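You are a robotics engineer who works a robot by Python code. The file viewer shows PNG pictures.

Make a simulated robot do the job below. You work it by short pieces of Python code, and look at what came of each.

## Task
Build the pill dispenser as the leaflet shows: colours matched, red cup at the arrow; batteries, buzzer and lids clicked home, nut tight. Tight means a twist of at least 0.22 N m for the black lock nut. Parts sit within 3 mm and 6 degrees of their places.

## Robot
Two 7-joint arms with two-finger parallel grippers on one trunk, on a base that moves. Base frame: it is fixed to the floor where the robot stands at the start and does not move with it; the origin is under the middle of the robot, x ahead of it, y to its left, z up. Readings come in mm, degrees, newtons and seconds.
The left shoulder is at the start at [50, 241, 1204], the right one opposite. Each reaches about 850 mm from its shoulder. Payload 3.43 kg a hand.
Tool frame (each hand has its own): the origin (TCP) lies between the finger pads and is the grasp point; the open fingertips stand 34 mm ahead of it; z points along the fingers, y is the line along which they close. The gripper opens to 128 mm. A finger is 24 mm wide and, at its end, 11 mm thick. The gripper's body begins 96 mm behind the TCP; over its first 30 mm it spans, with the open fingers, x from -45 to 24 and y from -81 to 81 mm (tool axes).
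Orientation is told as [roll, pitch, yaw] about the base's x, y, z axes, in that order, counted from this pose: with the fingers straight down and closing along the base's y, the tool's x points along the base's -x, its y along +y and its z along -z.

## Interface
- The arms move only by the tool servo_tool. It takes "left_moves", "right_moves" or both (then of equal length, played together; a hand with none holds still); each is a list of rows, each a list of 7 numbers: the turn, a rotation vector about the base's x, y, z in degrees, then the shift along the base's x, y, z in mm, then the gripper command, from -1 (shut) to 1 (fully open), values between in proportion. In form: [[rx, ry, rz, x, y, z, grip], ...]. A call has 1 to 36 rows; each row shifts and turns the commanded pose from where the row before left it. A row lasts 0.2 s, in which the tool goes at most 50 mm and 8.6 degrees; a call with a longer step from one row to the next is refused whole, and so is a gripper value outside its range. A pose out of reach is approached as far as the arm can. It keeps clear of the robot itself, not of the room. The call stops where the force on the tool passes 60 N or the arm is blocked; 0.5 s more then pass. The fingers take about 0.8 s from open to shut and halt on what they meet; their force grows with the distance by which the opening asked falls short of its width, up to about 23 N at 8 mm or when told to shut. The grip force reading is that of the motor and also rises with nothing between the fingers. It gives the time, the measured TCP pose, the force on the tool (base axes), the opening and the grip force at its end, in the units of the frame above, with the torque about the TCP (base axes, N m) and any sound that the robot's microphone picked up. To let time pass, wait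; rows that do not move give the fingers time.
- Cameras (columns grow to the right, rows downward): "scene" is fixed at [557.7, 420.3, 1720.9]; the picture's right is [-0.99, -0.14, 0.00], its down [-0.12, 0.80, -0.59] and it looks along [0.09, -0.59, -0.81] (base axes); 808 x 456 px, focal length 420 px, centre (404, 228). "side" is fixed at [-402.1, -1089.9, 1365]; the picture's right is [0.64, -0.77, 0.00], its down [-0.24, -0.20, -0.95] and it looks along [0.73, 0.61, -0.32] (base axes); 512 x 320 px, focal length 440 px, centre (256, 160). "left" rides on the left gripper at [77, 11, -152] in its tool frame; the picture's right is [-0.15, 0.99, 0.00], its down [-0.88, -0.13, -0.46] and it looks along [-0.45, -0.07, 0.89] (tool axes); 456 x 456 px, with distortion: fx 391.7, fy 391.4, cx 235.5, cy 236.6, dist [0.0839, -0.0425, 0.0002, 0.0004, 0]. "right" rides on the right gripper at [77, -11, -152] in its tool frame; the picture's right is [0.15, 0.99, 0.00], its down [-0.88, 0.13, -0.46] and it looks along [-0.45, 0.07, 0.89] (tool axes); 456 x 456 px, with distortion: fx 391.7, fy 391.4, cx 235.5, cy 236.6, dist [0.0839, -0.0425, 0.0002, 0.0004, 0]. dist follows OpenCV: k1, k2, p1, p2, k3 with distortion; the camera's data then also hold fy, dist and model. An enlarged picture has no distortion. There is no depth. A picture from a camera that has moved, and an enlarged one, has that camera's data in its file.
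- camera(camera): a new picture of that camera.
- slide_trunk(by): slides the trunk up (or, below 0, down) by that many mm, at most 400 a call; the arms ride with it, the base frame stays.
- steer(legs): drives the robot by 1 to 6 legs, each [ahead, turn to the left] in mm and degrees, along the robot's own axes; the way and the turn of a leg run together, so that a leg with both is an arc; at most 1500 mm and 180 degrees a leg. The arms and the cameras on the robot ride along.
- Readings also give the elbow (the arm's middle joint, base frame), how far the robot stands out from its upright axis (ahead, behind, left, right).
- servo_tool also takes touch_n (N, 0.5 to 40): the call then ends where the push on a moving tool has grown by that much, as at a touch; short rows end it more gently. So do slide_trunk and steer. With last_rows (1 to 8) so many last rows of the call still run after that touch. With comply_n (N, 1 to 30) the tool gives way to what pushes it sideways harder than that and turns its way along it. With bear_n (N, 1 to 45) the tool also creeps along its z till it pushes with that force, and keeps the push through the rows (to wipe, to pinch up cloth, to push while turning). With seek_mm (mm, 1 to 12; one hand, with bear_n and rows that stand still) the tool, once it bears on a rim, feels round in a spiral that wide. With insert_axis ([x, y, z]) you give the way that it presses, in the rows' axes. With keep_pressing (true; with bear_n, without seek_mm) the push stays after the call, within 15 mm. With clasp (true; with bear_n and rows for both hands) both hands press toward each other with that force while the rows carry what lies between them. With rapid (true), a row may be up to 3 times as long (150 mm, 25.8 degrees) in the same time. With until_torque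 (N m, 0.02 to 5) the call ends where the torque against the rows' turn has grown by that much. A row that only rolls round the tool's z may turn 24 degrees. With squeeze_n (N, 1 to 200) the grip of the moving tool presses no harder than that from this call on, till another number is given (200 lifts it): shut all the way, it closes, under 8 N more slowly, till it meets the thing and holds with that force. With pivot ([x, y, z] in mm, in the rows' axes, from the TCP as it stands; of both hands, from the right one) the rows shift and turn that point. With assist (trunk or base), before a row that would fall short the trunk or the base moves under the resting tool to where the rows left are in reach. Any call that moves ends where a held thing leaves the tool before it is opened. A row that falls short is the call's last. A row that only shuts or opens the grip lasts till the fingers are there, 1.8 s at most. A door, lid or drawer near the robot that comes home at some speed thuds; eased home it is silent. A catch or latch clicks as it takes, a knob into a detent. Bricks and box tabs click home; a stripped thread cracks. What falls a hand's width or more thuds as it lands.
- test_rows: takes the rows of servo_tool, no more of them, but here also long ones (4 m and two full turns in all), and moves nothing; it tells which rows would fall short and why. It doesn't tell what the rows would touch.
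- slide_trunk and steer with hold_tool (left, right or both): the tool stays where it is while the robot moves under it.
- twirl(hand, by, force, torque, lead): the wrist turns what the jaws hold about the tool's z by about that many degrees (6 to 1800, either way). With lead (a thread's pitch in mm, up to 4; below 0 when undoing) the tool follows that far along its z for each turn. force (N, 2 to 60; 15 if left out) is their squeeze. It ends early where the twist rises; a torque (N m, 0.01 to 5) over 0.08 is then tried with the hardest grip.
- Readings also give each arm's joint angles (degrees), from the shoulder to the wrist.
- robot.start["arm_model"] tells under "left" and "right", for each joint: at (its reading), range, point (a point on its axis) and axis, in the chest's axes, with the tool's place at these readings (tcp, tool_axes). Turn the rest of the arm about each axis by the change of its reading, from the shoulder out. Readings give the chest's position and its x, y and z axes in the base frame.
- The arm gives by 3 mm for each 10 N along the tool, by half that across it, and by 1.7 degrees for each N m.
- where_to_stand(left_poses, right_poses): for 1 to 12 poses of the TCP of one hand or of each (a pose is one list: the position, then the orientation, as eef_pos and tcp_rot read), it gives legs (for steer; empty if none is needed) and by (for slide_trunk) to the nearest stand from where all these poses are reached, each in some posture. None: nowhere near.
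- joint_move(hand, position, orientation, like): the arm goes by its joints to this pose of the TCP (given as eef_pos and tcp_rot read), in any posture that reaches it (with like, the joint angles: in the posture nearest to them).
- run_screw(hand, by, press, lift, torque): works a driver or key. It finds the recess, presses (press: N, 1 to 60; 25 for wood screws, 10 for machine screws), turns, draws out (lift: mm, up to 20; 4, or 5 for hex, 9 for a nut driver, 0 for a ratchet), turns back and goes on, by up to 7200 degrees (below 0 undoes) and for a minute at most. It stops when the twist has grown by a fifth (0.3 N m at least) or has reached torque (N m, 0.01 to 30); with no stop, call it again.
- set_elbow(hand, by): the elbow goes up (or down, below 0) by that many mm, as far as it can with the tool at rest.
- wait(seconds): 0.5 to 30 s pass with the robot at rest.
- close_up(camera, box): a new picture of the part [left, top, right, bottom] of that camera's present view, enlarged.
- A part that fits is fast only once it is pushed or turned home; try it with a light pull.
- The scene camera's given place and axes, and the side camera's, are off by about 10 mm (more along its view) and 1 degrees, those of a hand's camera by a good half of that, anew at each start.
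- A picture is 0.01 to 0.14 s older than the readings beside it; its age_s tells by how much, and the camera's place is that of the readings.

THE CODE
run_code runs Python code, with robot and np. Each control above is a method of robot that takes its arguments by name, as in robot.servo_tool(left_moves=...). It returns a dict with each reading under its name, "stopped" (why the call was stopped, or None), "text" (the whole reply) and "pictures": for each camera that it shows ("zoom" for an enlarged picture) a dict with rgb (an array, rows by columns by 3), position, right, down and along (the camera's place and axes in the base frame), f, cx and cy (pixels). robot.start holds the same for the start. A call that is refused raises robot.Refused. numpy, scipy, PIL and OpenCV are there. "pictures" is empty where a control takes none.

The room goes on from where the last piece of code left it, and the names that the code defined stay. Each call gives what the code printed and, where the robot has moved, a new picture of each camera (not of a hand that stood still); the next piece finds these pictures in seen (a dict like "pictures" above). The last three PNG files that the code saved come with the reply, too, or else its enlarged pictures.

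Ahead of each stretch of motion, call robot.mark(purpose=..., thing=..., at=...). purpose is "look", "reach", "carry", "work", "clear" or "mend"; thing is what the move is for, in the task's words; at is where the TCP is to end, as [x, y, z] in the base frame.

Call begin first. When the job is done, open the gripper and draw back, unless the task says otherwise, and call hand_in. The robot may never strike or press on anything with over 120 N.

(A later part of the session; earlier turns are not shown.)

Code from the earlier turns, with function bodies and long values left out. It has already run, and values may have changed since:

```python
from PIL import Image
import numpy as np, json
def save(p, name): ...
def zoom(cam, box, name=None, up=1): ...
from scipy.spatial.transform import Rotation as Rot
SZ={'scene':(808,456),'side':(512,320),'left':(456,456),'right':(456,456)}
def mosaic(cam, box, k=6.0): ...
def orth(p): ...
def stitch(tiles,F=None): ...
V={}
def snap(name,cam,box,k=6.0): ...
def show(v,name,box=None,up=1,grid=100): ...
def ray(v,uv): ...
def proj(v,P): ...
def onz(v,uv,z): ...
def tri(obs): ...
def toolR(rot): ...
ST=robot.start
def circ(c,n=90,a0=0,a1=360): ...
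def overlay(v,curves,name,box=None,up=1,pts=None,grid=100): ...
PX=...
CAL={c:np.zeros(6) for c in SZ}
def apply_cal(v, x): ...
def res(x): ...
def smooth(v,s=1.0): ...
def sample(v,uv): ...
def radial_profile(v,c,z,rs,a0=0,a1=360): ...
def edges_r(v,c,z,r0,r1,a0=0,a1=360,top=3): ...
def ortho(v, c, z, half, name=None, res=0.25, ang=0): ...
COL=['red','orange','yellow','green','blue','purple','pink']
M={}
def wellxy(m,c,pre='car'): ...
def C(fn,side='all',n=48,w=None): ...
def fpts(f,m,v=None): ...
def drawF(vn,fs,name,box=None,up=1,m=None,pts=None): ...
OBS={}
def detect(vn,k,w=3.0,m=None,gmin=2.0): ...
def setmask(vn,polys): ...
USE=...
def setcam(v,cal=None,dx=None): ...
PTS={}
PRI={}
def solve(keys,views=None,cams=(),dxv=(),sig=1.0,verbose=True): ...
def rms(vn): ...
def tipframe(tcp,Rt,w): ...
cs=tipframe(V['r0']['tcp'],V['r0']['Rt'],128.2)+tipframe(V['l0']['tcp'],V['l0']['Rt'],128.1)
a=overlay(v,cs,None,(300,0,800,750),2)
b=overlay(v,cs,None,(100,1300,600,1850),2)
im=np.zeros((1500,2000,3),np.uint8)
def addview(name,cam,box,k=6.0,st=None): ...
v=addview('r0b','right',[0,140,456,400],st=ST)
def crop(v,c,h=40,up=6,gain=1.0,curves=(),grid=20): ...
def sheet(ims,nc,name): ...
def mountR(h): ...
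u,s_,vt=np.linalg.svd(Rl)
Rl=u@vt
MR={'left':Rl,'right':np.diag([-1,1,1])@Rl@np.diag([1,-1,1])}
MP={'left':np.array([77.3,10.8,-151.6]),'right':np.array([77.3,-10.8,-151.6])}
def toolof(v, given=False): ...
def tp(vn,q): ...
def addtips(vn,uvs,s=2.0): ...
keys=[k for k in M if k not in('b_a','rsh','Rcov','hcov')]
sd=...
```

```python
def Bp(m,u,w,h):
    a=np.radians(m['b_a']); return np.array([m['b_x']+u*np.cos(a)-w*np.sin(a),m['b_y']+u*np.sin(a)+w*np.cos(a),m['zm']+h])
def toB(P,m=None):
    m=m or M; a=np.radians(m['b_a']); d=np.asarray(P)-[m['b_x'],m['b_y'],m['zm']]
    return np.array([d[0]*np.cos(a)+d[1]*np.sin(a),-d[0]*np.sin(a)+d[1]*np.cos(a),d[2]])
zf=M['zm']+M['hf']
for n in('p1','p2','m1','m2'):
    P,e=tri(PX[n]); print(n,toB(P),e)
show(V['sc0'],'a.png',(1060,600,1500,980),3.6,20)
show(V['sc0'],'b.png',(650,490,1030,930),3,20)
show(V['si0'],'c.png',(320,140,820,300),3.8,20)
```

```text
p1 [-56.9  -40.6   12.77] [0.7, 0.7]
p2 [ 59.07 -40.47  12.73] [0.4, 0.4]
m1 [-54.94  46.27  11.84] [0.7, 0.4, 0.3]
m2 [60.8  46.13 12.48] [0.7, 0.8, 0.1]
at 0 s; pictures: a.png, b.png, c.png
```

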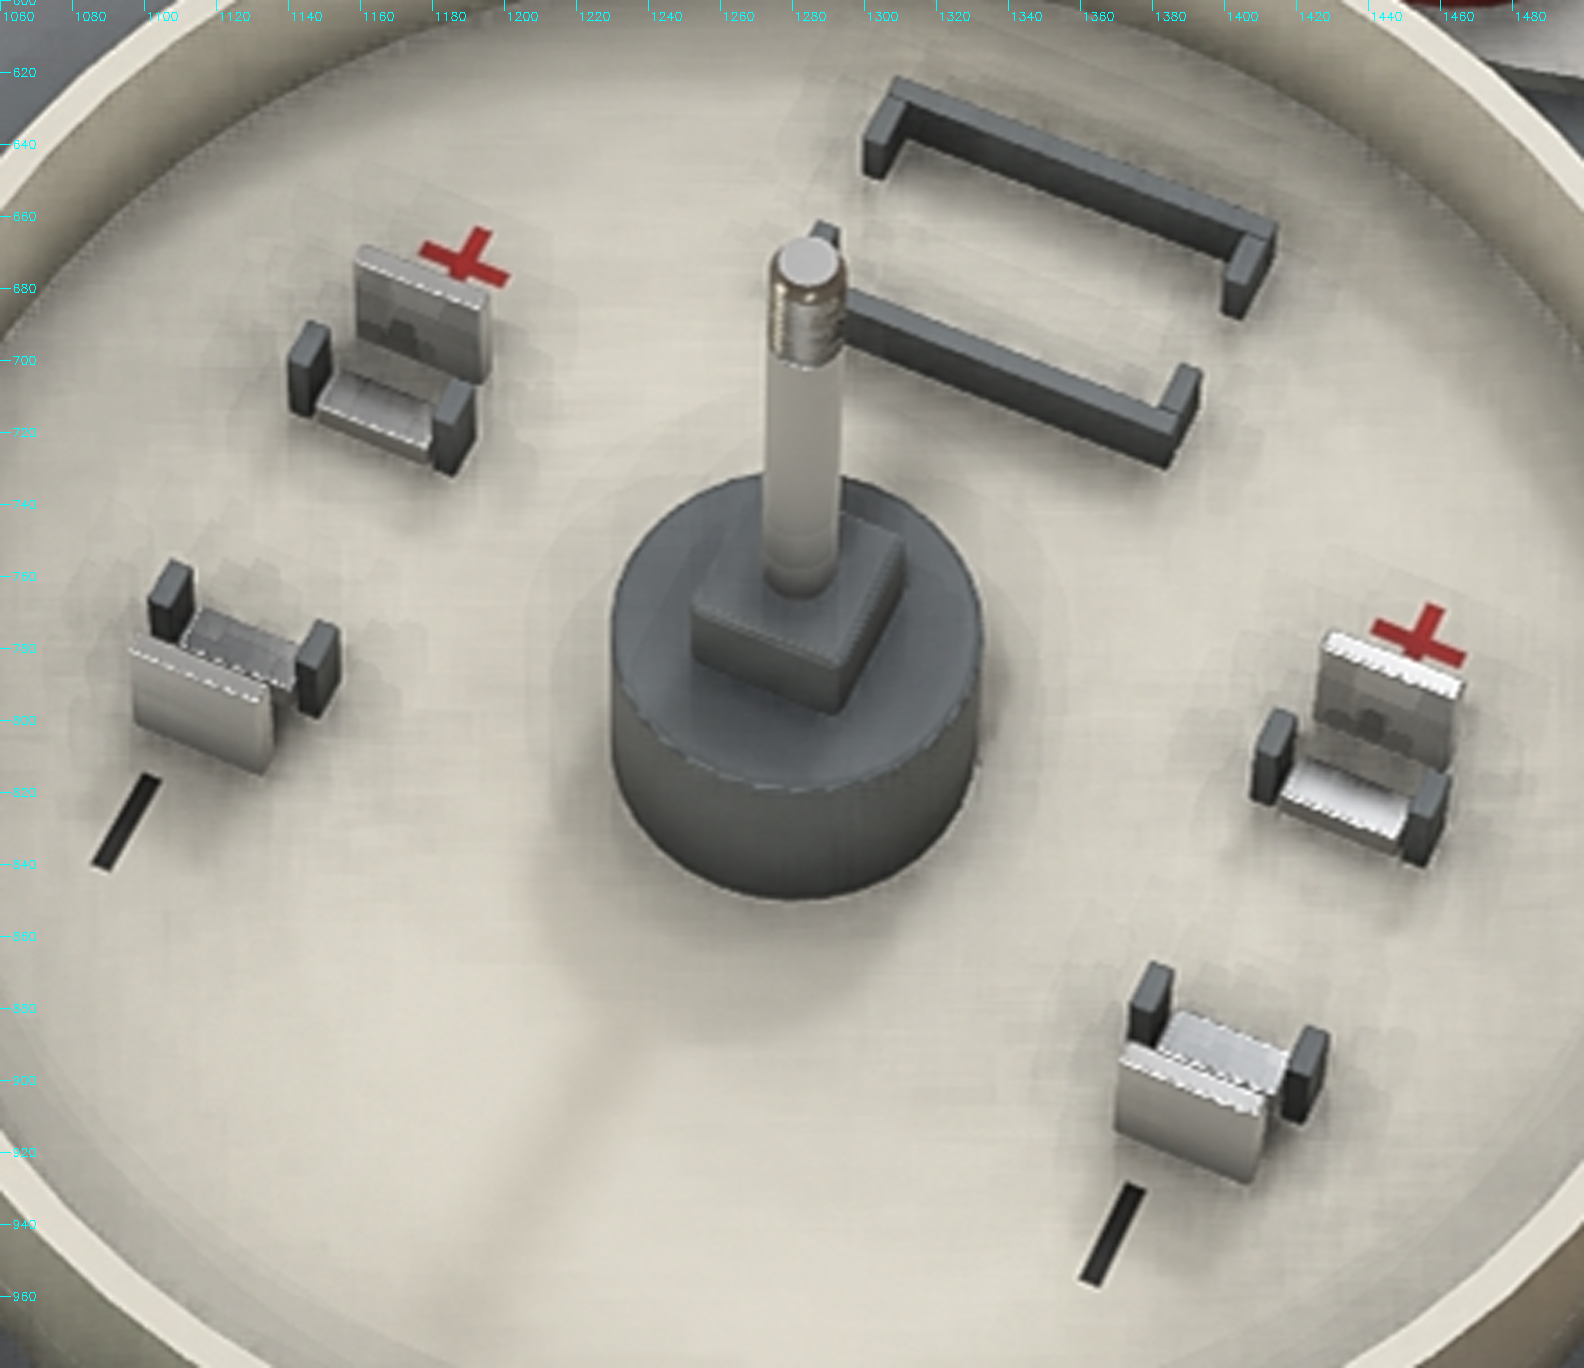

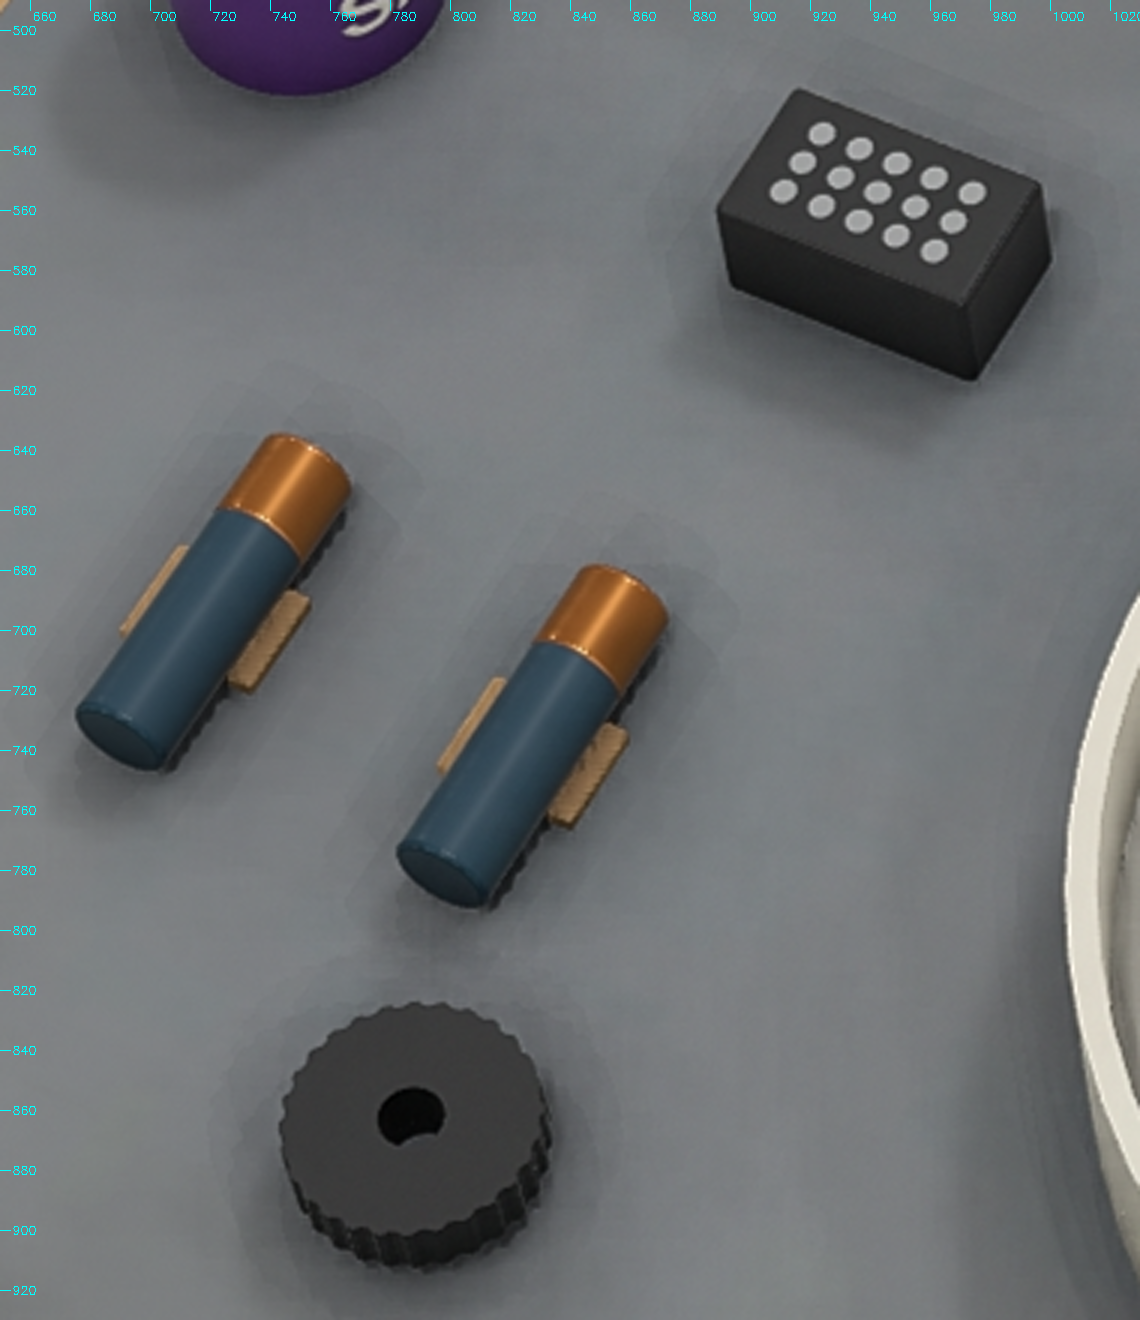

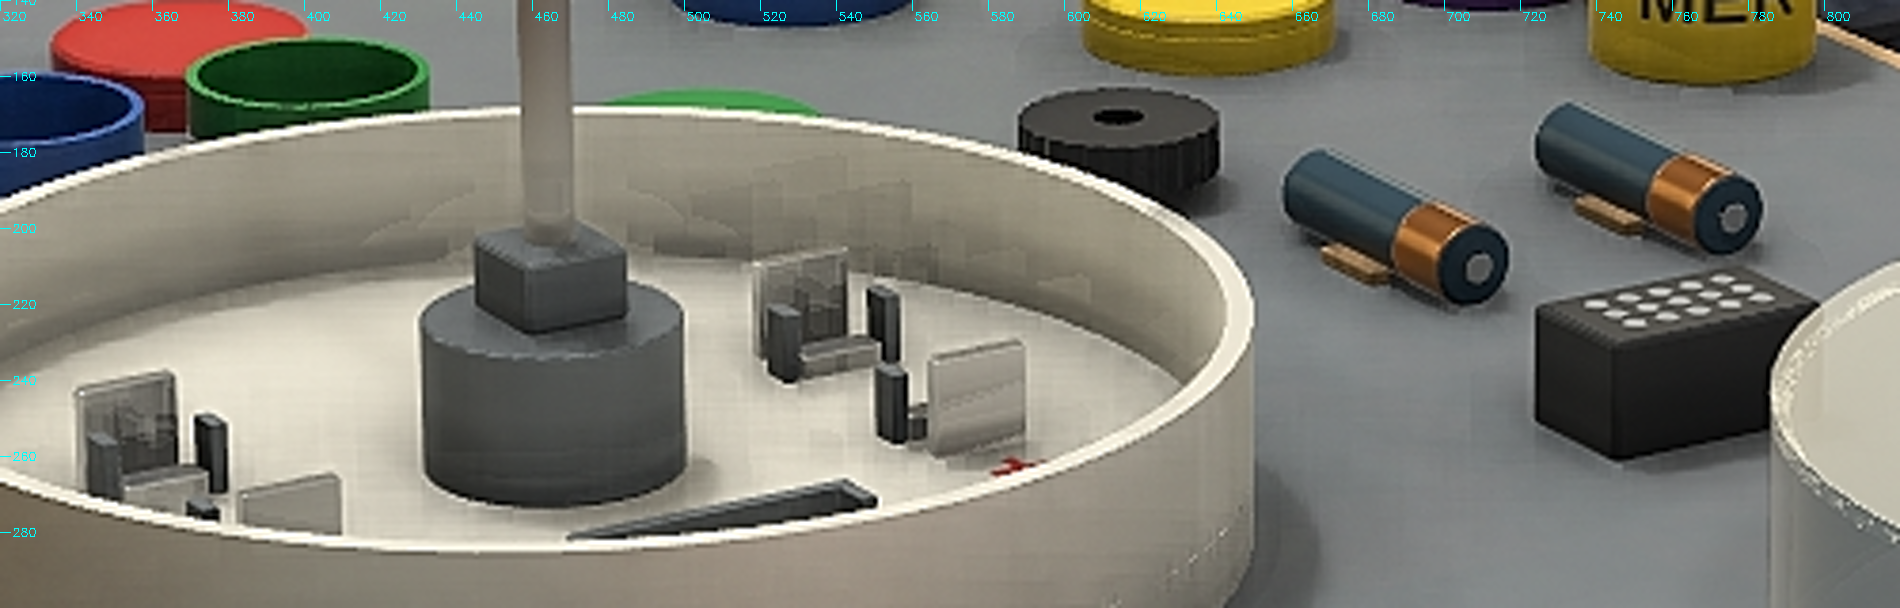

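```python
Q={'n+o':((1456.7,819.4),(1549.5,892)),'n+i':((1414.2,802.2),(1511.5,952.5)),'n-o':((1423.3,890.6),(1682.5,948)),'n-i':((1379.7,873),(1644.5,1006.5)),
'n+p':((1447,784.2),(1489,916)),'n-p':((1391.1,899.2),(1706,1006)),
'f+i':((1186.1,710.3),(1331,1258.5)),'f+o':((1146.1,694.2),(1300.5,1310)),'f-i':((1148.3,777.8),(1455,1306.5)),'f-o':((1107.2,761.1),(1423.5,1356)),'f+p':((1177.2,676.4),(1274.5,1284)),
'z--':((1415,661.4),(1215.5,923.5)),'z+-':((1309.2,621.1),(1135,1083)),'z-+':((1385,720),(1338.5,973.5)),
's--':((1310.8,748.6),(1470,1162.5)),'s-+':((1292.8,784.7),(1536,1187.5))}
M['b_a']=-18.0
for k,(a,b) in Q.items():
    P,e=tri({'sc0':a,'r0':b}); print(k,toB(P),e)
print('z++',toB(onz(V['r0'],(1255,1128.5),M['zm']+18)))
print('arrow',toB(tri({'si0':(294.7,264),'r0':(1705,798)})[0]))
# buzzer
bz=[((1/3*822+650,490+133/3),(320+1722/3.8,140+279/3.8)),((650+972/3,490+193/3),(320+1635/3.8+0,140+323/3.8)),((650+934/3,490+250/3),(320+1597/3.8,140+304/3.8)),((650+783/3,490+191/3),(320+1722/3.8,140+279/3.8))]
print('bz dots',tri({'sc0':bz[1][0],'si0':bz[1][1]}),tri({'sc0':bz[2][0],'si0':bz[2][1]}),tri({'sc0':bz[3][0],'si0':bz[3][1]}))
zt=tri({'sc0':bz[1][0],'si0':bz[1][1]})[0][2]
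for uv in [(795,87),(1042,183),(963,306),(716,206),(878,192)]:
    P=onz(V['sc0'],(650+uv[0]/3,490+uv[1]/3),zt); print('bz',P,toB(P))
for a,b in [((118,738),None),((442,876),None)]:
    P=onz(V['sc0'],(650+a[0]/3,490+a[1]/3),M['zm']+7); print('bat-',P,toB(P))
for b in [(1735,215),(1478,267)]:
    P=onz(V['si0'],(320+b[0]/3.8,140+b[1]/3.8),M['zm']+7); print('bat+',P,toB(P))
print('chock',toB(tri({'sc0':(650+620/3,490+730/3),'si0':(320+1380/3.8,140+270/3.8)})[0]))
print('seam', toB(onz(V['sc0'],(650+1,490+1),M['zm'])))
```

```text
n+o [-66.82 -18.01  23.24] [0.4, 0.4]
n+i [-48.86 -18.05  22.97] [0.2, 0.2]
n-o [-67.32  15.82  23.35] [0.2, 0.2]
n-i [-49.38  16.01  22.98] [0.2, 0.2]
n+p [-57.81 -28.5   27.5 ] [0.1, 0.1]
n-p [-58.42  26.53  27.59] [0.1, 0.1]
f+i [ 49.13 -16.54  23.16] [0.5, 0.5]
f+o [ 66.91 -16.29  23.28] [0.5, 0.5]
f-i [48.85 17.37 23.14] [0.2, 0.2]
f-o [66.79 17.63 22.94] [0.3, 0.3]
f+p [ 58.37 -26.89  27.78] [0.2, 0.2]
z-- [-22.69 -80.4   18.2 ] [0.7, 0.7]
z+- [ 24.44 -79.15  19.55] [0.1, 0.1]
z-+ [-23.06 -49.56  18.45] [0.7, 0.7]
s-- [-8.48 -8.78 47.37] [0.5, 0.5]
s-+ [-8.68  8.11 46.74] [0.2, 0.2]
z++ [ 24.96 -47.94  18.  ]
arrow [-106.72   -1.56   30.41]
bz dots (array([ 750.72, -165.71,  877.18]), [0.1, 0.1]) (array([ 753.97, -155.41,  877.26]), [0.1, 0.1]) (array([ 776.78, -162.35,  877.24]), [0.1, 0.1])
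bz [ 779.03 -180.3   877.18] [195.71 -53.47  19.94]
bz [ 741.44 -168.77  877.18] [156.4  -54.12  19.94]
bz [ 748.22 -146.87  877.18] [156.08 -31.19  19.94]
bz [ 785.58 -158.73  877.18] [195.27 -30.93  19.94]
bz [ 763.76 -164.14  877.18] [176.19 -42.82  19.94]
bat- [849.62 -70.83 864.24] [229.01  72.46   7.  ]
bat- [801.38 -55.96 864.24] [178.54  71.69   7.  ]
bat+ [ 835.21 -118.43  864.24] [230.02  22.74   7.  ]
bat+ [ 786.15 -104.03  864.24] [178.91  21.27   7.  ]
chock [171.17  39.65   2.45]
seam [316.02 -28.18   0.  ]
at 0 s; pictures: none, as the robot has not moved
```

```python
M['b_a']=-17.2
p=zoom('scene',[440,230,808,456],'a.png',2)
p=zoom('side',[0,120,320,320],'b.png',3)
def pose(p,yaw=-17,tilt=0):
    return [float(x) for x in p]+[0.,-float(tilt),float(yaw)]
L=[pose([950,82,895]),pose([921,-43,905]),pose([617,225,905]),pose([609,-69,1000])]
R_=[pose([857,-202,905]),pose([750,-329,940]),pose([528,-271,905]),pose([609,-69,1040])]
print(robot.where_to_stand(left_poses=L,right_poses=R_)['text'])
L=[pose([950,82,895],tilt=25),pose([921,-43,905],tilt=25),pose([617,225,905]),pose([609,-69,1000])]
R_=[pose([857,-202,905],tilt=25),pose([750,-329,940],tilt=15),pose([528,-271,905]),pose([609,-69,1040])]
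print(robot.where_to_stand(left_poses=L,right_poses=R_)['text'])
print(toolR([0,-25,-17]))
```

```text
legs: None
by: None
legs: None
by: None
[[-0.87  0.29  0.4 ]
 [ 0.26  0.96 -0.12]
 [-0.42 -0.   -0.91]]
at 0 s; pictures: scene, side, a.png, b.png
```

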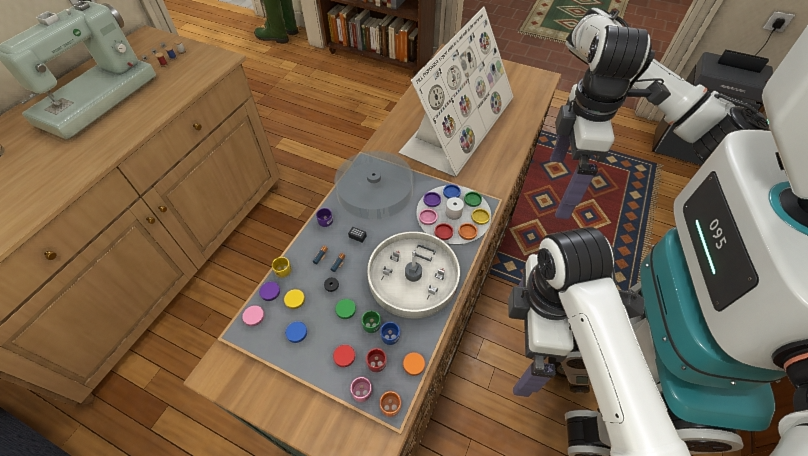

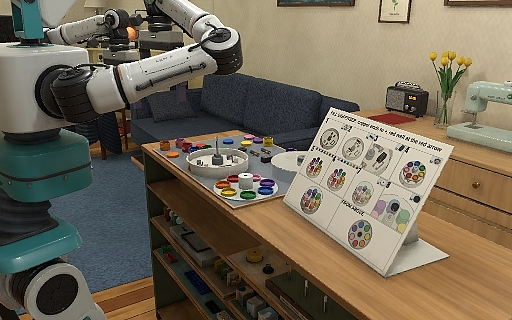

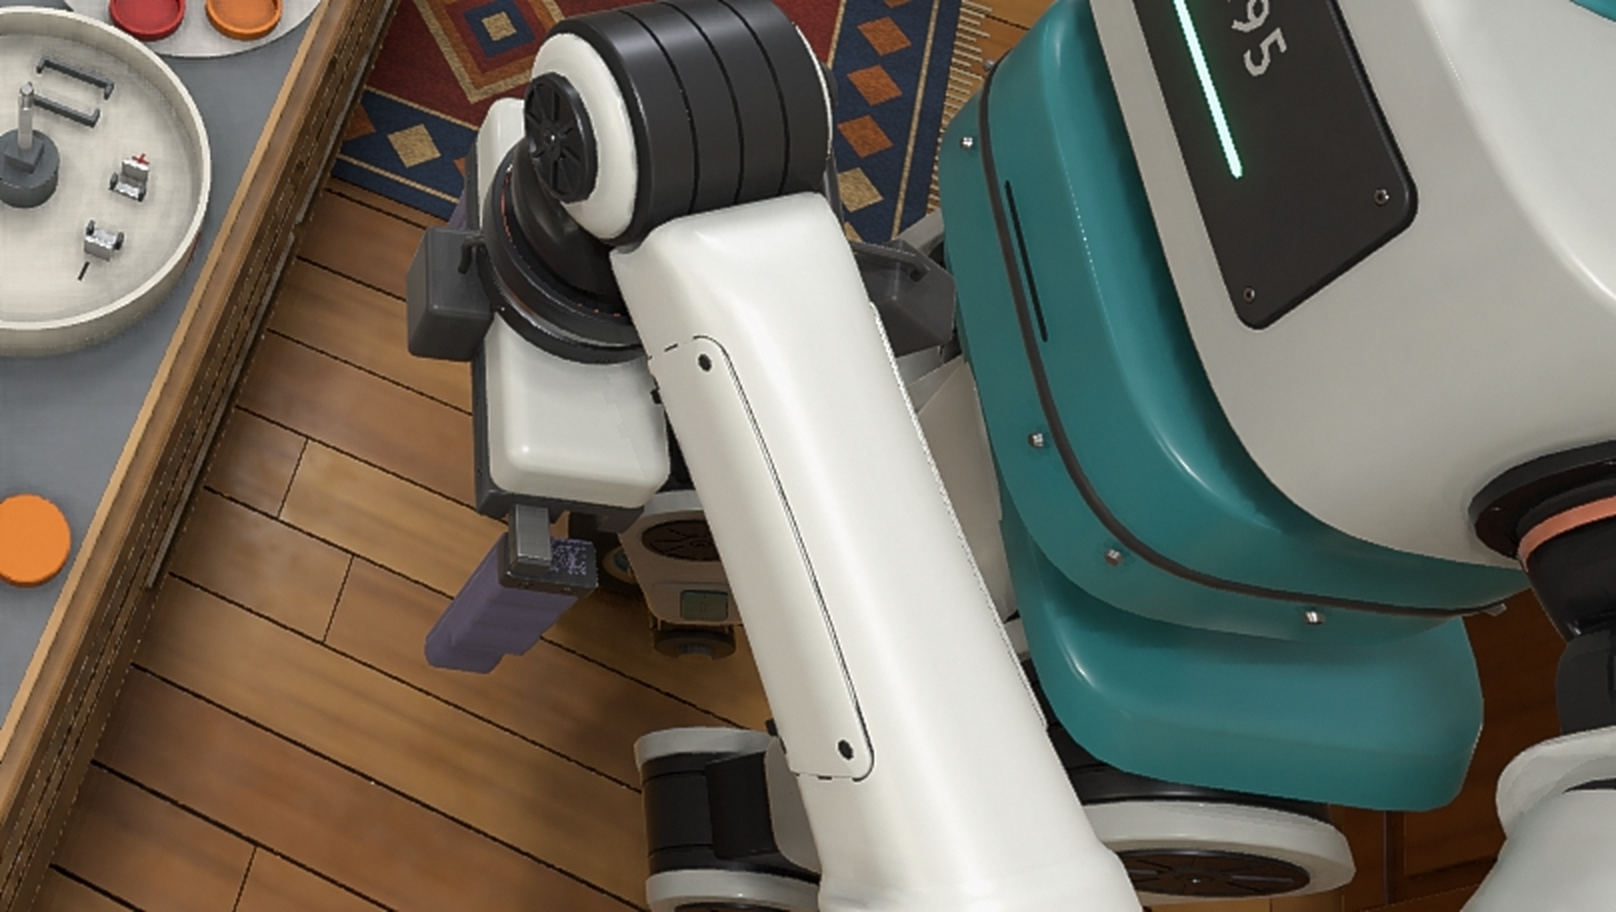

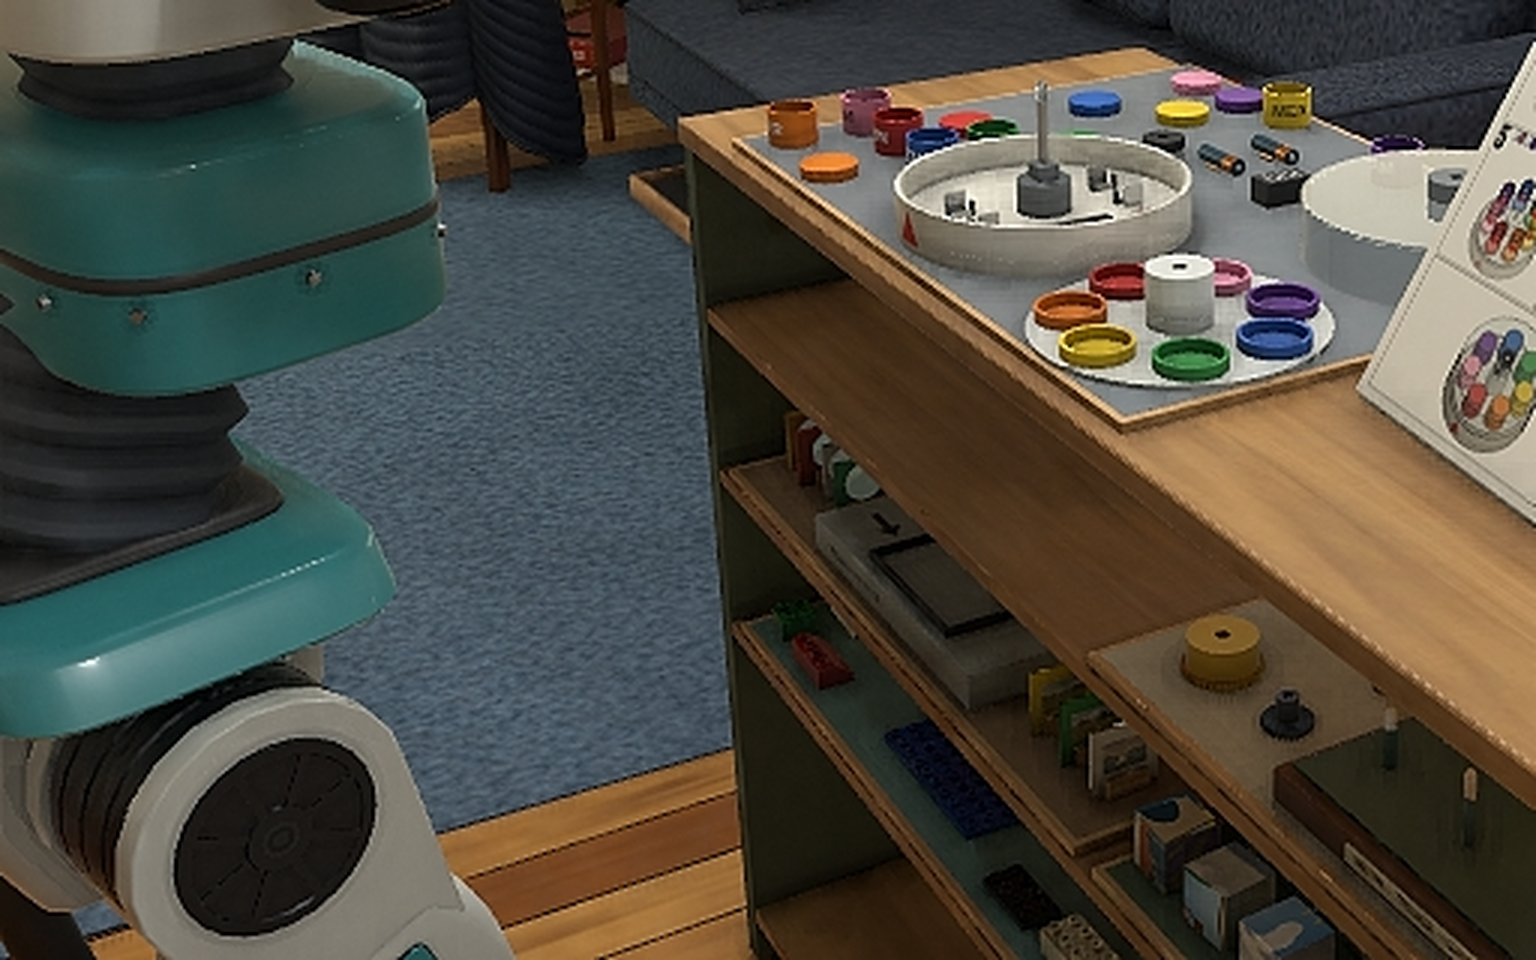

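```python
for h,ps in [('left',[pose([950,82,895])]),('left',[pose([950,82,895],tilt=15)]),('left',[pose([950,82,895],tilt=30)]),('right',[pose([842,-94,895],yaw=73)]),('right',[pose([842,-94,895],yaw=-17)]),('left',[pose([842,-94,895],yaw=-17)]),('right',[pose([750,-329,940])]),('right',[pose([857,-202,905])]),('right',[pose([857,-202,905],tilt=25)])]:
    r=robot.where_to_stand(**{h+'_poses':ps}); print(h,ps,r['text'].replace('\n',' | '))
AM=robot.start['arm_model']
def fk(h,q,full=False):
    a=AM[h]; R=np.eye(3); p=np.zeros(3); axs=[];pts=[]
    for i in range(7):
        ax=np.array(a['axis'][i]); ax=ax/np.linalg.norm(ax); pt=np.array(a['point'][i])
        axs.append(R@ax); pts.append(R@pt+p)
        Ri=Rot.from_rotvec(ax*np.radians(q[i]-a['at'][i])).as_matrix()
        p=p+R@(pt-Ri@pt); R=R@Ri
    Rt=R@np.array(a['tool_axes']).T; t=R@np.array(a['tcp'])+p
    return (t,Rt,np.array(axs),np.array(pts)) if full else (t,Rt)
def ik(h,P,Rt,q0,chest,head,iters=60):
    Rc=Rot.from_euler('z',head,degrees=True).as_matrix(); Pl=Rc.T@(np.asarray(P,float)-chest); Rl=Rc.T@Rt
    lo,hi=np.array(AM[h]['range']).T; q=np.array(q0,float)
    for it in range(iters):
        t,R,ax,pt=fk(h,q,True)
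        e=np.concatenate([Pl-t,Rot.from_matrix(Rl@R.T).as_rotvec()*300])
        if np.linalg.norm(e)<0.2: break
        J=np.concatenate([np.cross(ax,t-pt).T,ax.T*300])*np.pi/180
        wgt=np.clip(np.minimum(q-lo,hi-q)/15,0.02,1)
        e2=e*min(1,80/np.linalg.norm(e))
        dq=wgt*(J.T@np.linalg.solve((J*wgt)@J.T+0.05*np.eye(6),e2))
        q=np.clip(q+dq*min(1,15/abs(dq).max()),lo,hi)
    return q,np.linalg.norm(e),Rc@pt[3]+chest
for h in('left','right'):
    print(h,ik(h,ST[h+'_eef_pos'],toolR(ST[h+'_tcp_rot']),AM[h]['at'],np.array(ST['chest position']),0))
```

```text
left [[950.0, 82.0, 895.0, 0.0, -0.0, -17.0]] legs: [[0.0, 33.7], [270.4, 0.0], [0.0, -123.7]] | by: 0.0
left [[950.0, 82.0, 895.0, 0.0, -15.0, -17.0]] legs: [[0.0, 33.7], [270.4, 0.0], [0.0, -93.7]] | by: 0.0
left [[950.0, 82.0, 895.0, 0.0, -30.0, -17.0]] legs: [[150.0, 0.0], [0.0, -60.0]] | by: 0.0
right [[842.0, -94.0, 895.0, 0.0, -0.0, 73.0]] legs: [[0.0, 33.7], [270.4, 0.0], [0.0, -3.7]] | by: 0.0
right [[842.0, -94.0, 895.0, 0.0, -0.0, -17.0]] legs: [[0.0, 33.7], [270.4, 0.0], [0.0, -3.7]] | by: 0.0
left [[842.0, -94.0, 895.0, 0.0, -0.0, -17.0]] legs: [[0.0, -26.6], [167.7, 0.0], [0.0, -33.4]] | by: 0.0
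right [[750.0, -329.0, 940.0, 0.0, -0.0, -17.0]] legs: [[0.0, -26.6], [167.7, 0.0], [0.0, 41.6]] | by: 0.0
right [[857.0, -202.0, 905.0, 0.0, -0.0, -17.0]] legs: [[0.0, -26.6], [167.7, 0.0], [0.0, 86.6]] | by: 0.0
right [[857.0, -202.0, 905.0, 0.0, -25.0, -17.0]] legs: [[150.0, 0.0], [0.0, 30.0]] | by: 0.0
left (array([ 103.56,   39.5 ,  -80.67,  106.57,  -74.44,  103.92, -110.15]), np.float64(0.0031564102981476907), array([ 293.24,  423.1 , 1266.31]))
right (array([106.98,  35.07, -68.24, 110.71, -64.04, 113.12, -96.24]), np.float64(0.005805611363599826), array([ 300.  , -404.06, 1288.41]))
at 0 s; pictures: scene, side
```

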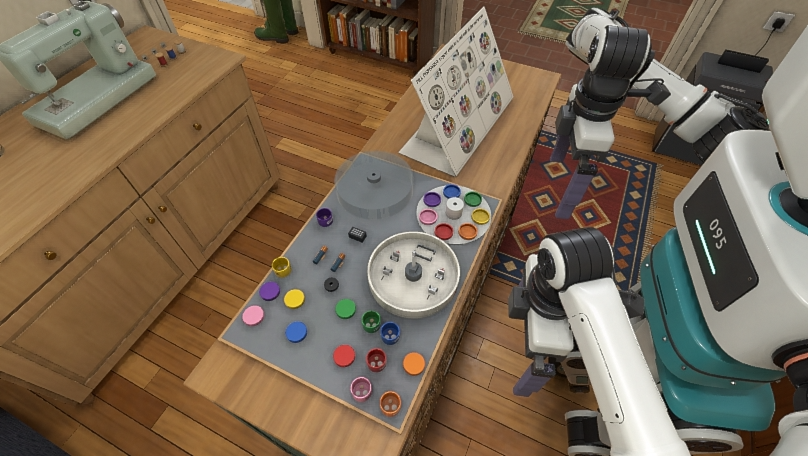

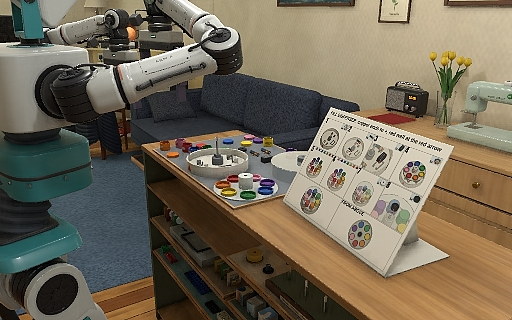

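```python
nn=np.array([np.cos(np.radians(-17.2)),np.sin(np.radians(-17.2))]); tt=np.array([-nn[1],nn[0]])
def NT(n,t,z): return np.array([*(n*nn+t*tt),z])
def endpose(legs):
    p=np.zeros(2);h=0
    for a,b in legs:
        p=p+a*np.array([np.cos(np.radians(h)),np.sin(np.radians(h))]); h+=b
    return round(p@nn),round(p@tt),round(h,1)
for n in (740,770,800,830,860):
  for t in (0,100,200):
    r=robot.where_to_stand(left_poses=[pose(NT(n,t+241,920))],right_poses=[pose(NT(n,t-241,920))])
    print(n,t,r['legs'] and endpose(r['legs']),r['by'])
# table front edge
for vn,uv in (('sc0',(1222,1799)),('sc0',(1700,640)),('sc0',(1900,190))):
    P=onz(V[vn],uv,M['zm']-5); print(P,P[:2]@nn)
p=zoom('scene',[540,320,680,456],'a.png',2)
p=zoom('side',[0,240,130,320],'b.png',2)
```

```text
740 0 (165, -27, -15.0) 0.0
740 100 (171, 210, -15.0) 0.0
740 200 (171, 210, -15.0) 0.0
770 0 (165, -27, -15.0) 0.0
770 100 (171, 210, -15.0) 0.0
770 200 (171, 210, -15.0) 0.0
800 0 (1235, 69, -15.0) 0.0
800 100 (1235, 69, -15.0) 0.0
800 200 (1235, 69, -15.0) 0.0
830 0 (1235, 69, -15.0) 0.0
830 100 (1235, 69, -15.0) 0.0
830 200 (1235, 69, -15.0) 0.0
860 0 (1235, 69, -15.0) 0.0
860 100 (1235, 69, 0.0) 0.0
860 200 (1235, 69, -15.0) 0.0
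[583.04 280.89 852.24] 473.9053831279809
[ 446.6  -181.16  852.24] 480.19522968098994
[ 359.76 -453.08  852.24] 477.6506391047856
at 0 s; pictures: scene, side, a.png, b.png
```

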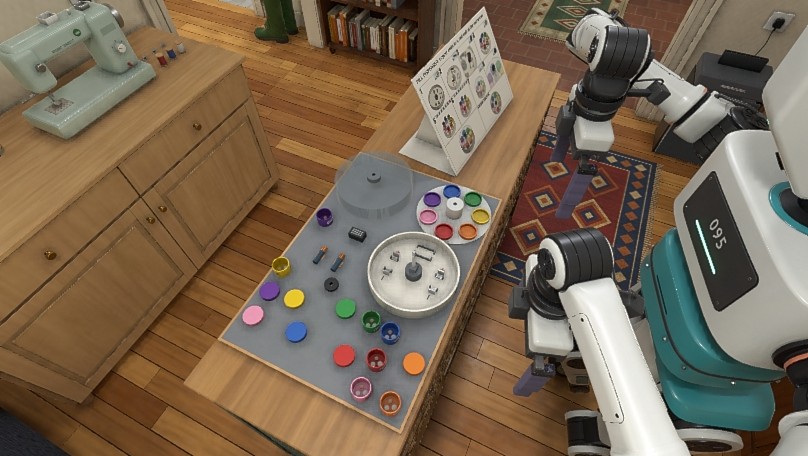

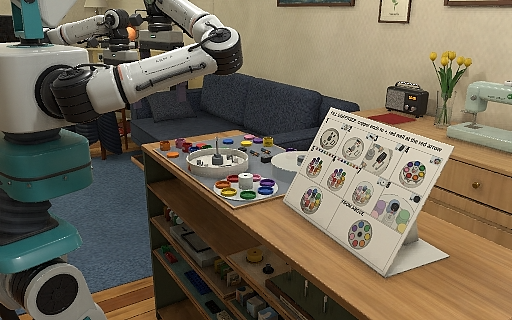

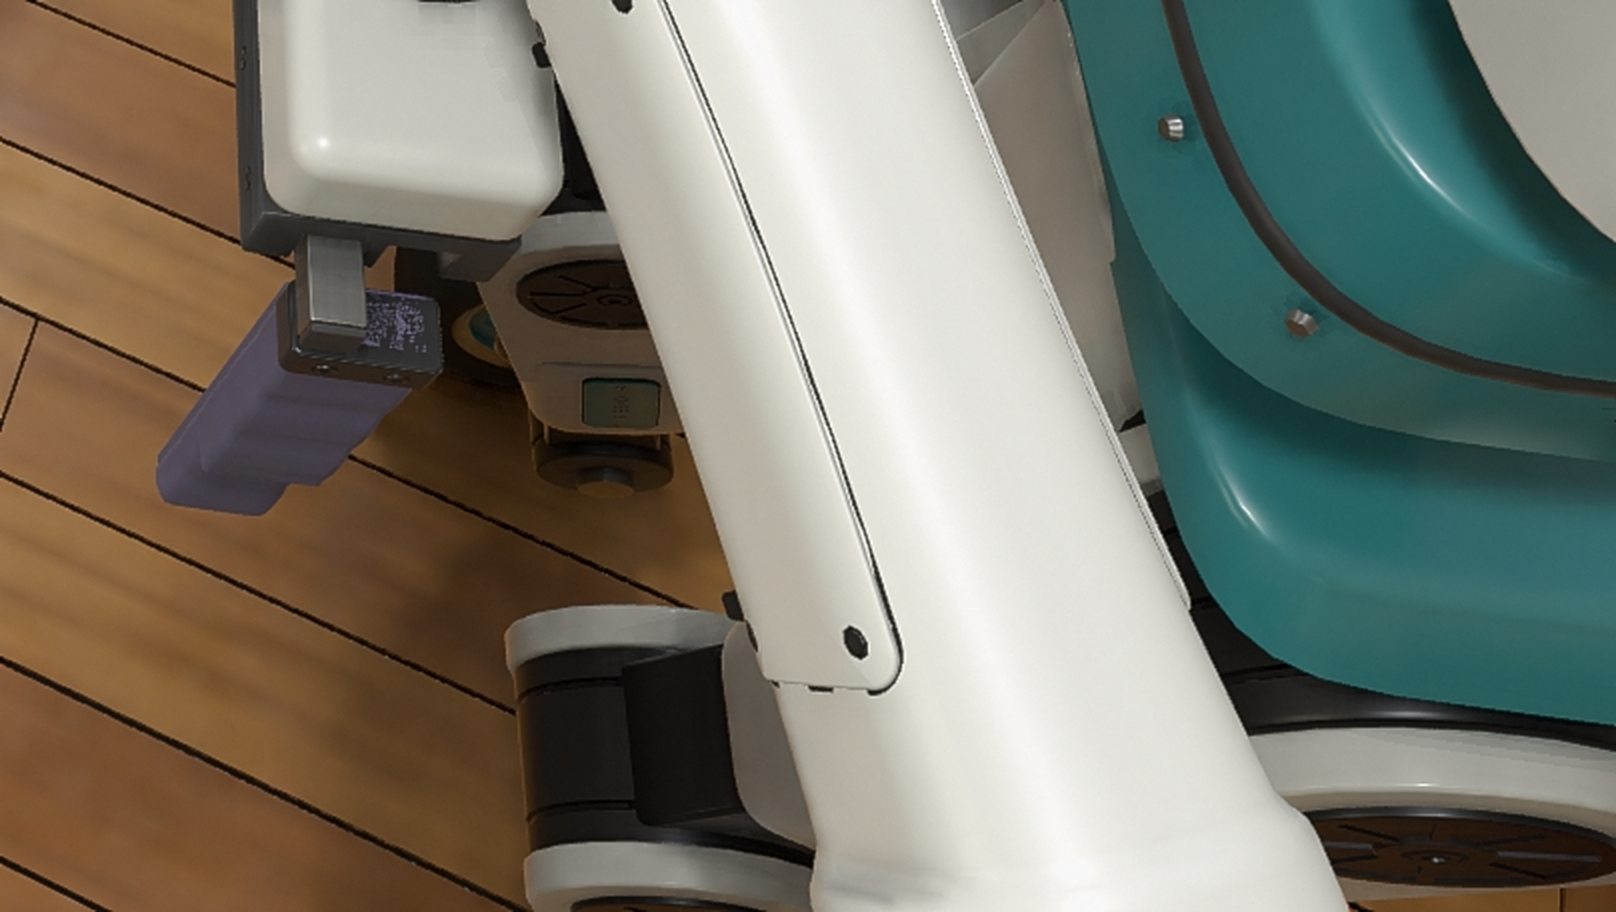

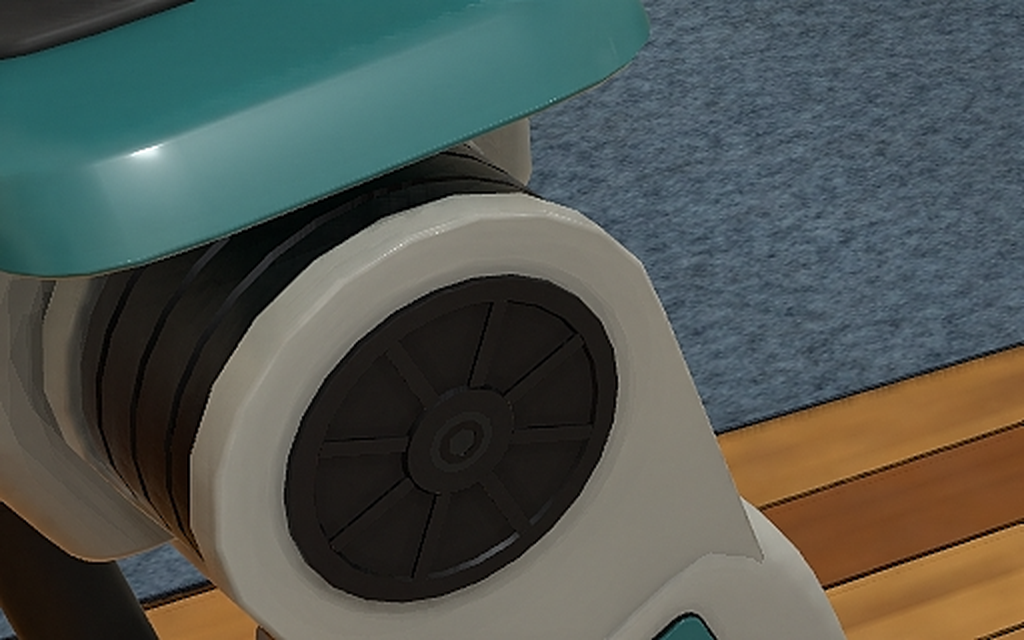

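```python
for nm,o in dict(tl={'sc0':None},).items(): pass
vs=dict(V['sc0']); 
def full(cam):
    p=robot.start['pictures'][cam]; v=dict(rgb=p['rgb'],f=p['f'],cx=p['cx'],cy=p['cy'],pos0=np.array(p['position']),R0=orth(p),cam=cam,dx=np.zeros(6)); setcam(v); return v
V['scF']=full('scene'); V['siF']=full('side')
for nm,a,b in [('top-left',(411,81),(331,107)),('top-right',(485,7),(457,147)),('bot-left',(456,176),(283,201)),('bot-right',(513,97),(385,277))]:
    P,e=tri({'scF':a,'siF':b}); print(nm,P,e,P[:2]@nn,P[:2]@tt)
del V['scF'],V['siF']
chest=np.array([*NT(235,35,1204)]); 
zm=M['zm']
def chk(h,nm,P,yaw,tilt=0):
    q,e,el=ik(h,P,toolR([0,-tilt,yaw]),AM[h]['at'],chest,-17.2,150); print(h,nm,np.round(P),yaw,tilt,'err',round(e,1),np.round(q),np.round(el))
chk('left','bat1',NT(781,161,zm+38),72.8); chk('left','bat2',NT(832,162,zm+38),72.8); chk('left','buz',NT(779,71,zm+42),72.8)
chk('left','clipn',Bp(M,-58,0,54),72.8); chk('left','clipf',Bp(M,58,0,54),72.8); chk('left','frame',Bp(M,0,-64,54),72.8)
for c in COL:
    for k,dz in(('cup_',48),('lid_',36)):
        P=np.array([M[k+c+'_x'],M[k+c+'_y'],zm+dz]); chk('left',k+c,P,-17,15 if P[:2]@nn>850 else 0)
chk('left','nut',[M['nut_x'],M['nut_y'],zm+36],-17)
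for y in(-107,-62,-17,28): chk('right','car',[M['car_x'],M['car_y'],zm+55],y); chk('right','car on',Bp(M,0,0,170),y+90)
chk('right','cov',[M['cov_x'],M['cov_y'],zm+80],-17); chk('right','cov on',Bp(M,0,0,200),-17); chk('right','purple',[M['cup_purple_x'],M['cup_purple_y'],zm+48],0,20)
```

```text
top-left [ 670.19 -467.49 1113.83] [1.3, 1.3] 778.4584815235143 -248.40042944335536
top-right [ 501.24 -860.25 1112.93] [2.9, 2.9] 733.2103760727387 -673.5577755007317
bot-left [ 531.32 -410.72  854.55] [0.3, 0.3] 629.0104719598966 -235.237839797295
bot-right [ 367.   -797.63  852.3 ] [0.5, 0.5] 586.4483353635304 -653.4352928223701
left bat1 [794. -77. 895.] 72.8 0 err 0.0 [ 84.  23. -95.  73. -93.  82. -39.] [ 663.  190. 1174.]
left bat2 [843. -91. 895.] 72.8 0 err 0.1 [ 84.  14. -94.  53. -92.  82. -51.] [ 661.  145. 1171.]
left buz [ 765. -163.  899.] 72.8 0 err 0.0 [ 85.   9. -95.  64. -92.  82. -35.] [ 656.  115. 1175.]
left clipn [554. -52. 911.] 72.8 0 err 0.0 [  88.   29. -100.  126.  -98.   83.    8.] [ 661.  226. 1189.]
left clipf [665. -86. 911.] 72.8 0 err 0.0 [ 87.  27. -97. 103. -94.  83. -14.] [ 662.  212. 1187.]
left frame [ 590. -130.  911.] 72.8 0 err 0.0 [ 88.  17. -98. 107. -95.  82.   1.] [ 664.  158. 1191.]
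left cup_red [659. 145. 905.] -17 0 err 0.0 [  81.   72.  -93.  126.  -99.   82. -125.] [ 548.  421. 1184.]
left lid_red [729. 142. 893.] -17 0 err 0.0 [  80.   65.  -92.  110.  -98.   81. -134.] [ 575.  396. 1178.]
left cup_orange [617. 225. 905.] -17 0 err 0.0 [  79.   92.  -94.  134. -100.   79. -136.] [ 456.  473. 1201.]
left lid_orange [581. 138. 893.] -17 0 err 0.1 [  78.   75.  -96.  141. -106.   81. -112.] [ 535.  431. 1180.]
left cup_yellow [921. -43. 905.] -17 15 err 0.0 [  83.   24.  -90.   58. -103.   72. -144.] [ 662.  196. 1166.]
left lid_yellow [871.  29. 893.] -17 0 err 0.2 [  82.   31.  -90.   62.  -94.   83. -149.] [ 657.  237. 1167.]
left cup_green [685.  64. 905.] -17 0 err 0.1 [  82.   55.  -92.  116.  -98.   84. -118.] [ 610.  353. 1176.]
left lid_green [749.  37. 893.] -17 0 err 0.2 [  81.   46.  -92.   99.  -97.   83. -126.] [ 633.  311. 1169.]
left cup_blue [640.  84. 905.] -17 0 err 0.1 [  81.   61.  -93.  127. -100.   84. -113.] [ 591.  378. 1177.]
left lid_blue [844. 105. 893.] -17 0 err 0.1 [  82.   46.  -90.   77.  -94.   82. -148.] [ 632.  314. 1170.]
left cup_purple [ 857. -202.  905.] -17 15 err 0.0 [  83.    0.  -92.   45. -104.   73. -133.] [ 642.   70. 1168.]
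left lid_purple [933.  18. 893.] -17 15 err 0.1 [  81.   32.  -89.   61. -103.   70. -149.] [ 656.  238. 1161.]
left cup_pink [678. 206. 905.] -17 0 err 0.1 [  80.   81.  -92.  122.  -98.   81. -138.] [ 508.  449. 1192.]
left lid_pink [950.  82. 893.] -17 15 err 0.2 [  80.   38.  -88.   60. -100.   69. -156.] [ 648.  271. 1162.]
left nut [795. -17. 893.] -17 0 err 0.0 [  82.   33.  -92.   81.  -96.   83. -131.] [ 655.  246. 1167.]
right car [ 528. -271.  912.] -107 0 err 0.0 [  76.   42.  -86.  124. -102.   91.   -8.] [ 382. -534. 1145.]
right car on [ 609.  -69. 1027.] -17 0 err 0.0 [ 89.  -1. -79.  91. -91. 101. -88.] [ 515. -348. 1204.]
right car [ 528. -271.  912.] -62 0 err 0.0 [  72.   41.  -82.  124. -103.   94.  -54.] [ 380. -532. 1132.]
right car on [ 609.  -69. 1027.] 28 0 err 0.0 [  88.   -2.  -77.   91.  -92.  103. -133.] [ 515. -346. 1196.]
right car [ 528. -271.  912.] -17 0 err 0.0 [  69.   41.  -79.  124. -105.   97. -100.] [ 377. -530. 1119.]
right car on [ 609.  -69. 1027.] 73 0 err 27.5 [  90.   -1.  -79.   92.  -90.  101. -172.] [ 514. -349. 1207.]
right car [ 528. -271.  912.] 28 0 err 0.0 [  68.   41.  -77.  124. -105.   97. -145.] [ 377. -529. 1115.]
right car on [ 609.  -69. 1027.] 118 0 err 269.2 [  93.    5.  -83.   96.  -85.   97. -172.] [ 508. -361. 1160.]
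right cov [ 750. -329.  937.] -17 0 err 0.0 [  80.   18.  -76.   63. -104.   95. -137.] [ 472. -443. 1154.]
right cov on [ 609.  -69. 1057.] -17 0 err 0.0 [ 93.  -2. -77.  90. -87. 103. -88.] [ 515. -346. 1223.]
right purple [ 857. -202.  905.] 0 20 err 0.0 [  77.   -2.  -80.   47. -117.   72. -147.] [ 510. -340. 1139.]
at 0 s; pictures: none, as the robot has not moved
```

```python
robot.mark(purpose="reach",thing="first battery",at=[794,-77,895])
S=robot.steer(legs=[[238,-17.2]])
print(S['text'])
```

```text
time_s: 6.0
left_eef_pos: [625.6, 32.2, 1107.0]
left_tcp_rot: [0.0, 0.0, -13.7]
left_wrist_force: [1.4, -0.8, -0.6]
left_torque: [-0.01, 0.0, 0.01]
left_grip_width: 128.1
left_finger_force: 0.1
left_joint angles: [103.6, 39.5, -80.6, 106.6, -74.4, 103.9, -110.0]
left_elbow: [575.0, 318.0, 1267.3]
right_eef_pos: [494.6, -236.4, 1178.0]
right_tcp_rot: [0.0, -0.1, -13.8]
right_wrist_force: [-0.2, 0.5, -0.3]
right_torque: [0.0, 0.0, -0.03]
right_grip_width: 128.2
right_finger_force: 0.0
right_joint angles: [106.9, 34.9, -68.2, 110.7, -64.0, 113.1, -96.0]
right_elbow: [382.7, -487.1, 1285.8]
trunk travel left (down, up): [-375.0, 26.0]
robot x, y, heading: [186.9, -20.1, -13.7]
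stands out: [457.0, 280.0, 486.0, 470.0]
chest position: [189.3, -23.1, 1203.4]
chest axes: [[0.9715, -0.2371, 0.0], [0.2371, 0.9715, 0.0], [0.0, 0.0, 1.0]]
stops so far: 1
stopped in leg 1: the robot was blocked (the scanner: something stands in the base's way); the commanded pose is now the measured one
at 6 s; pictures: scene, right, left, side
```

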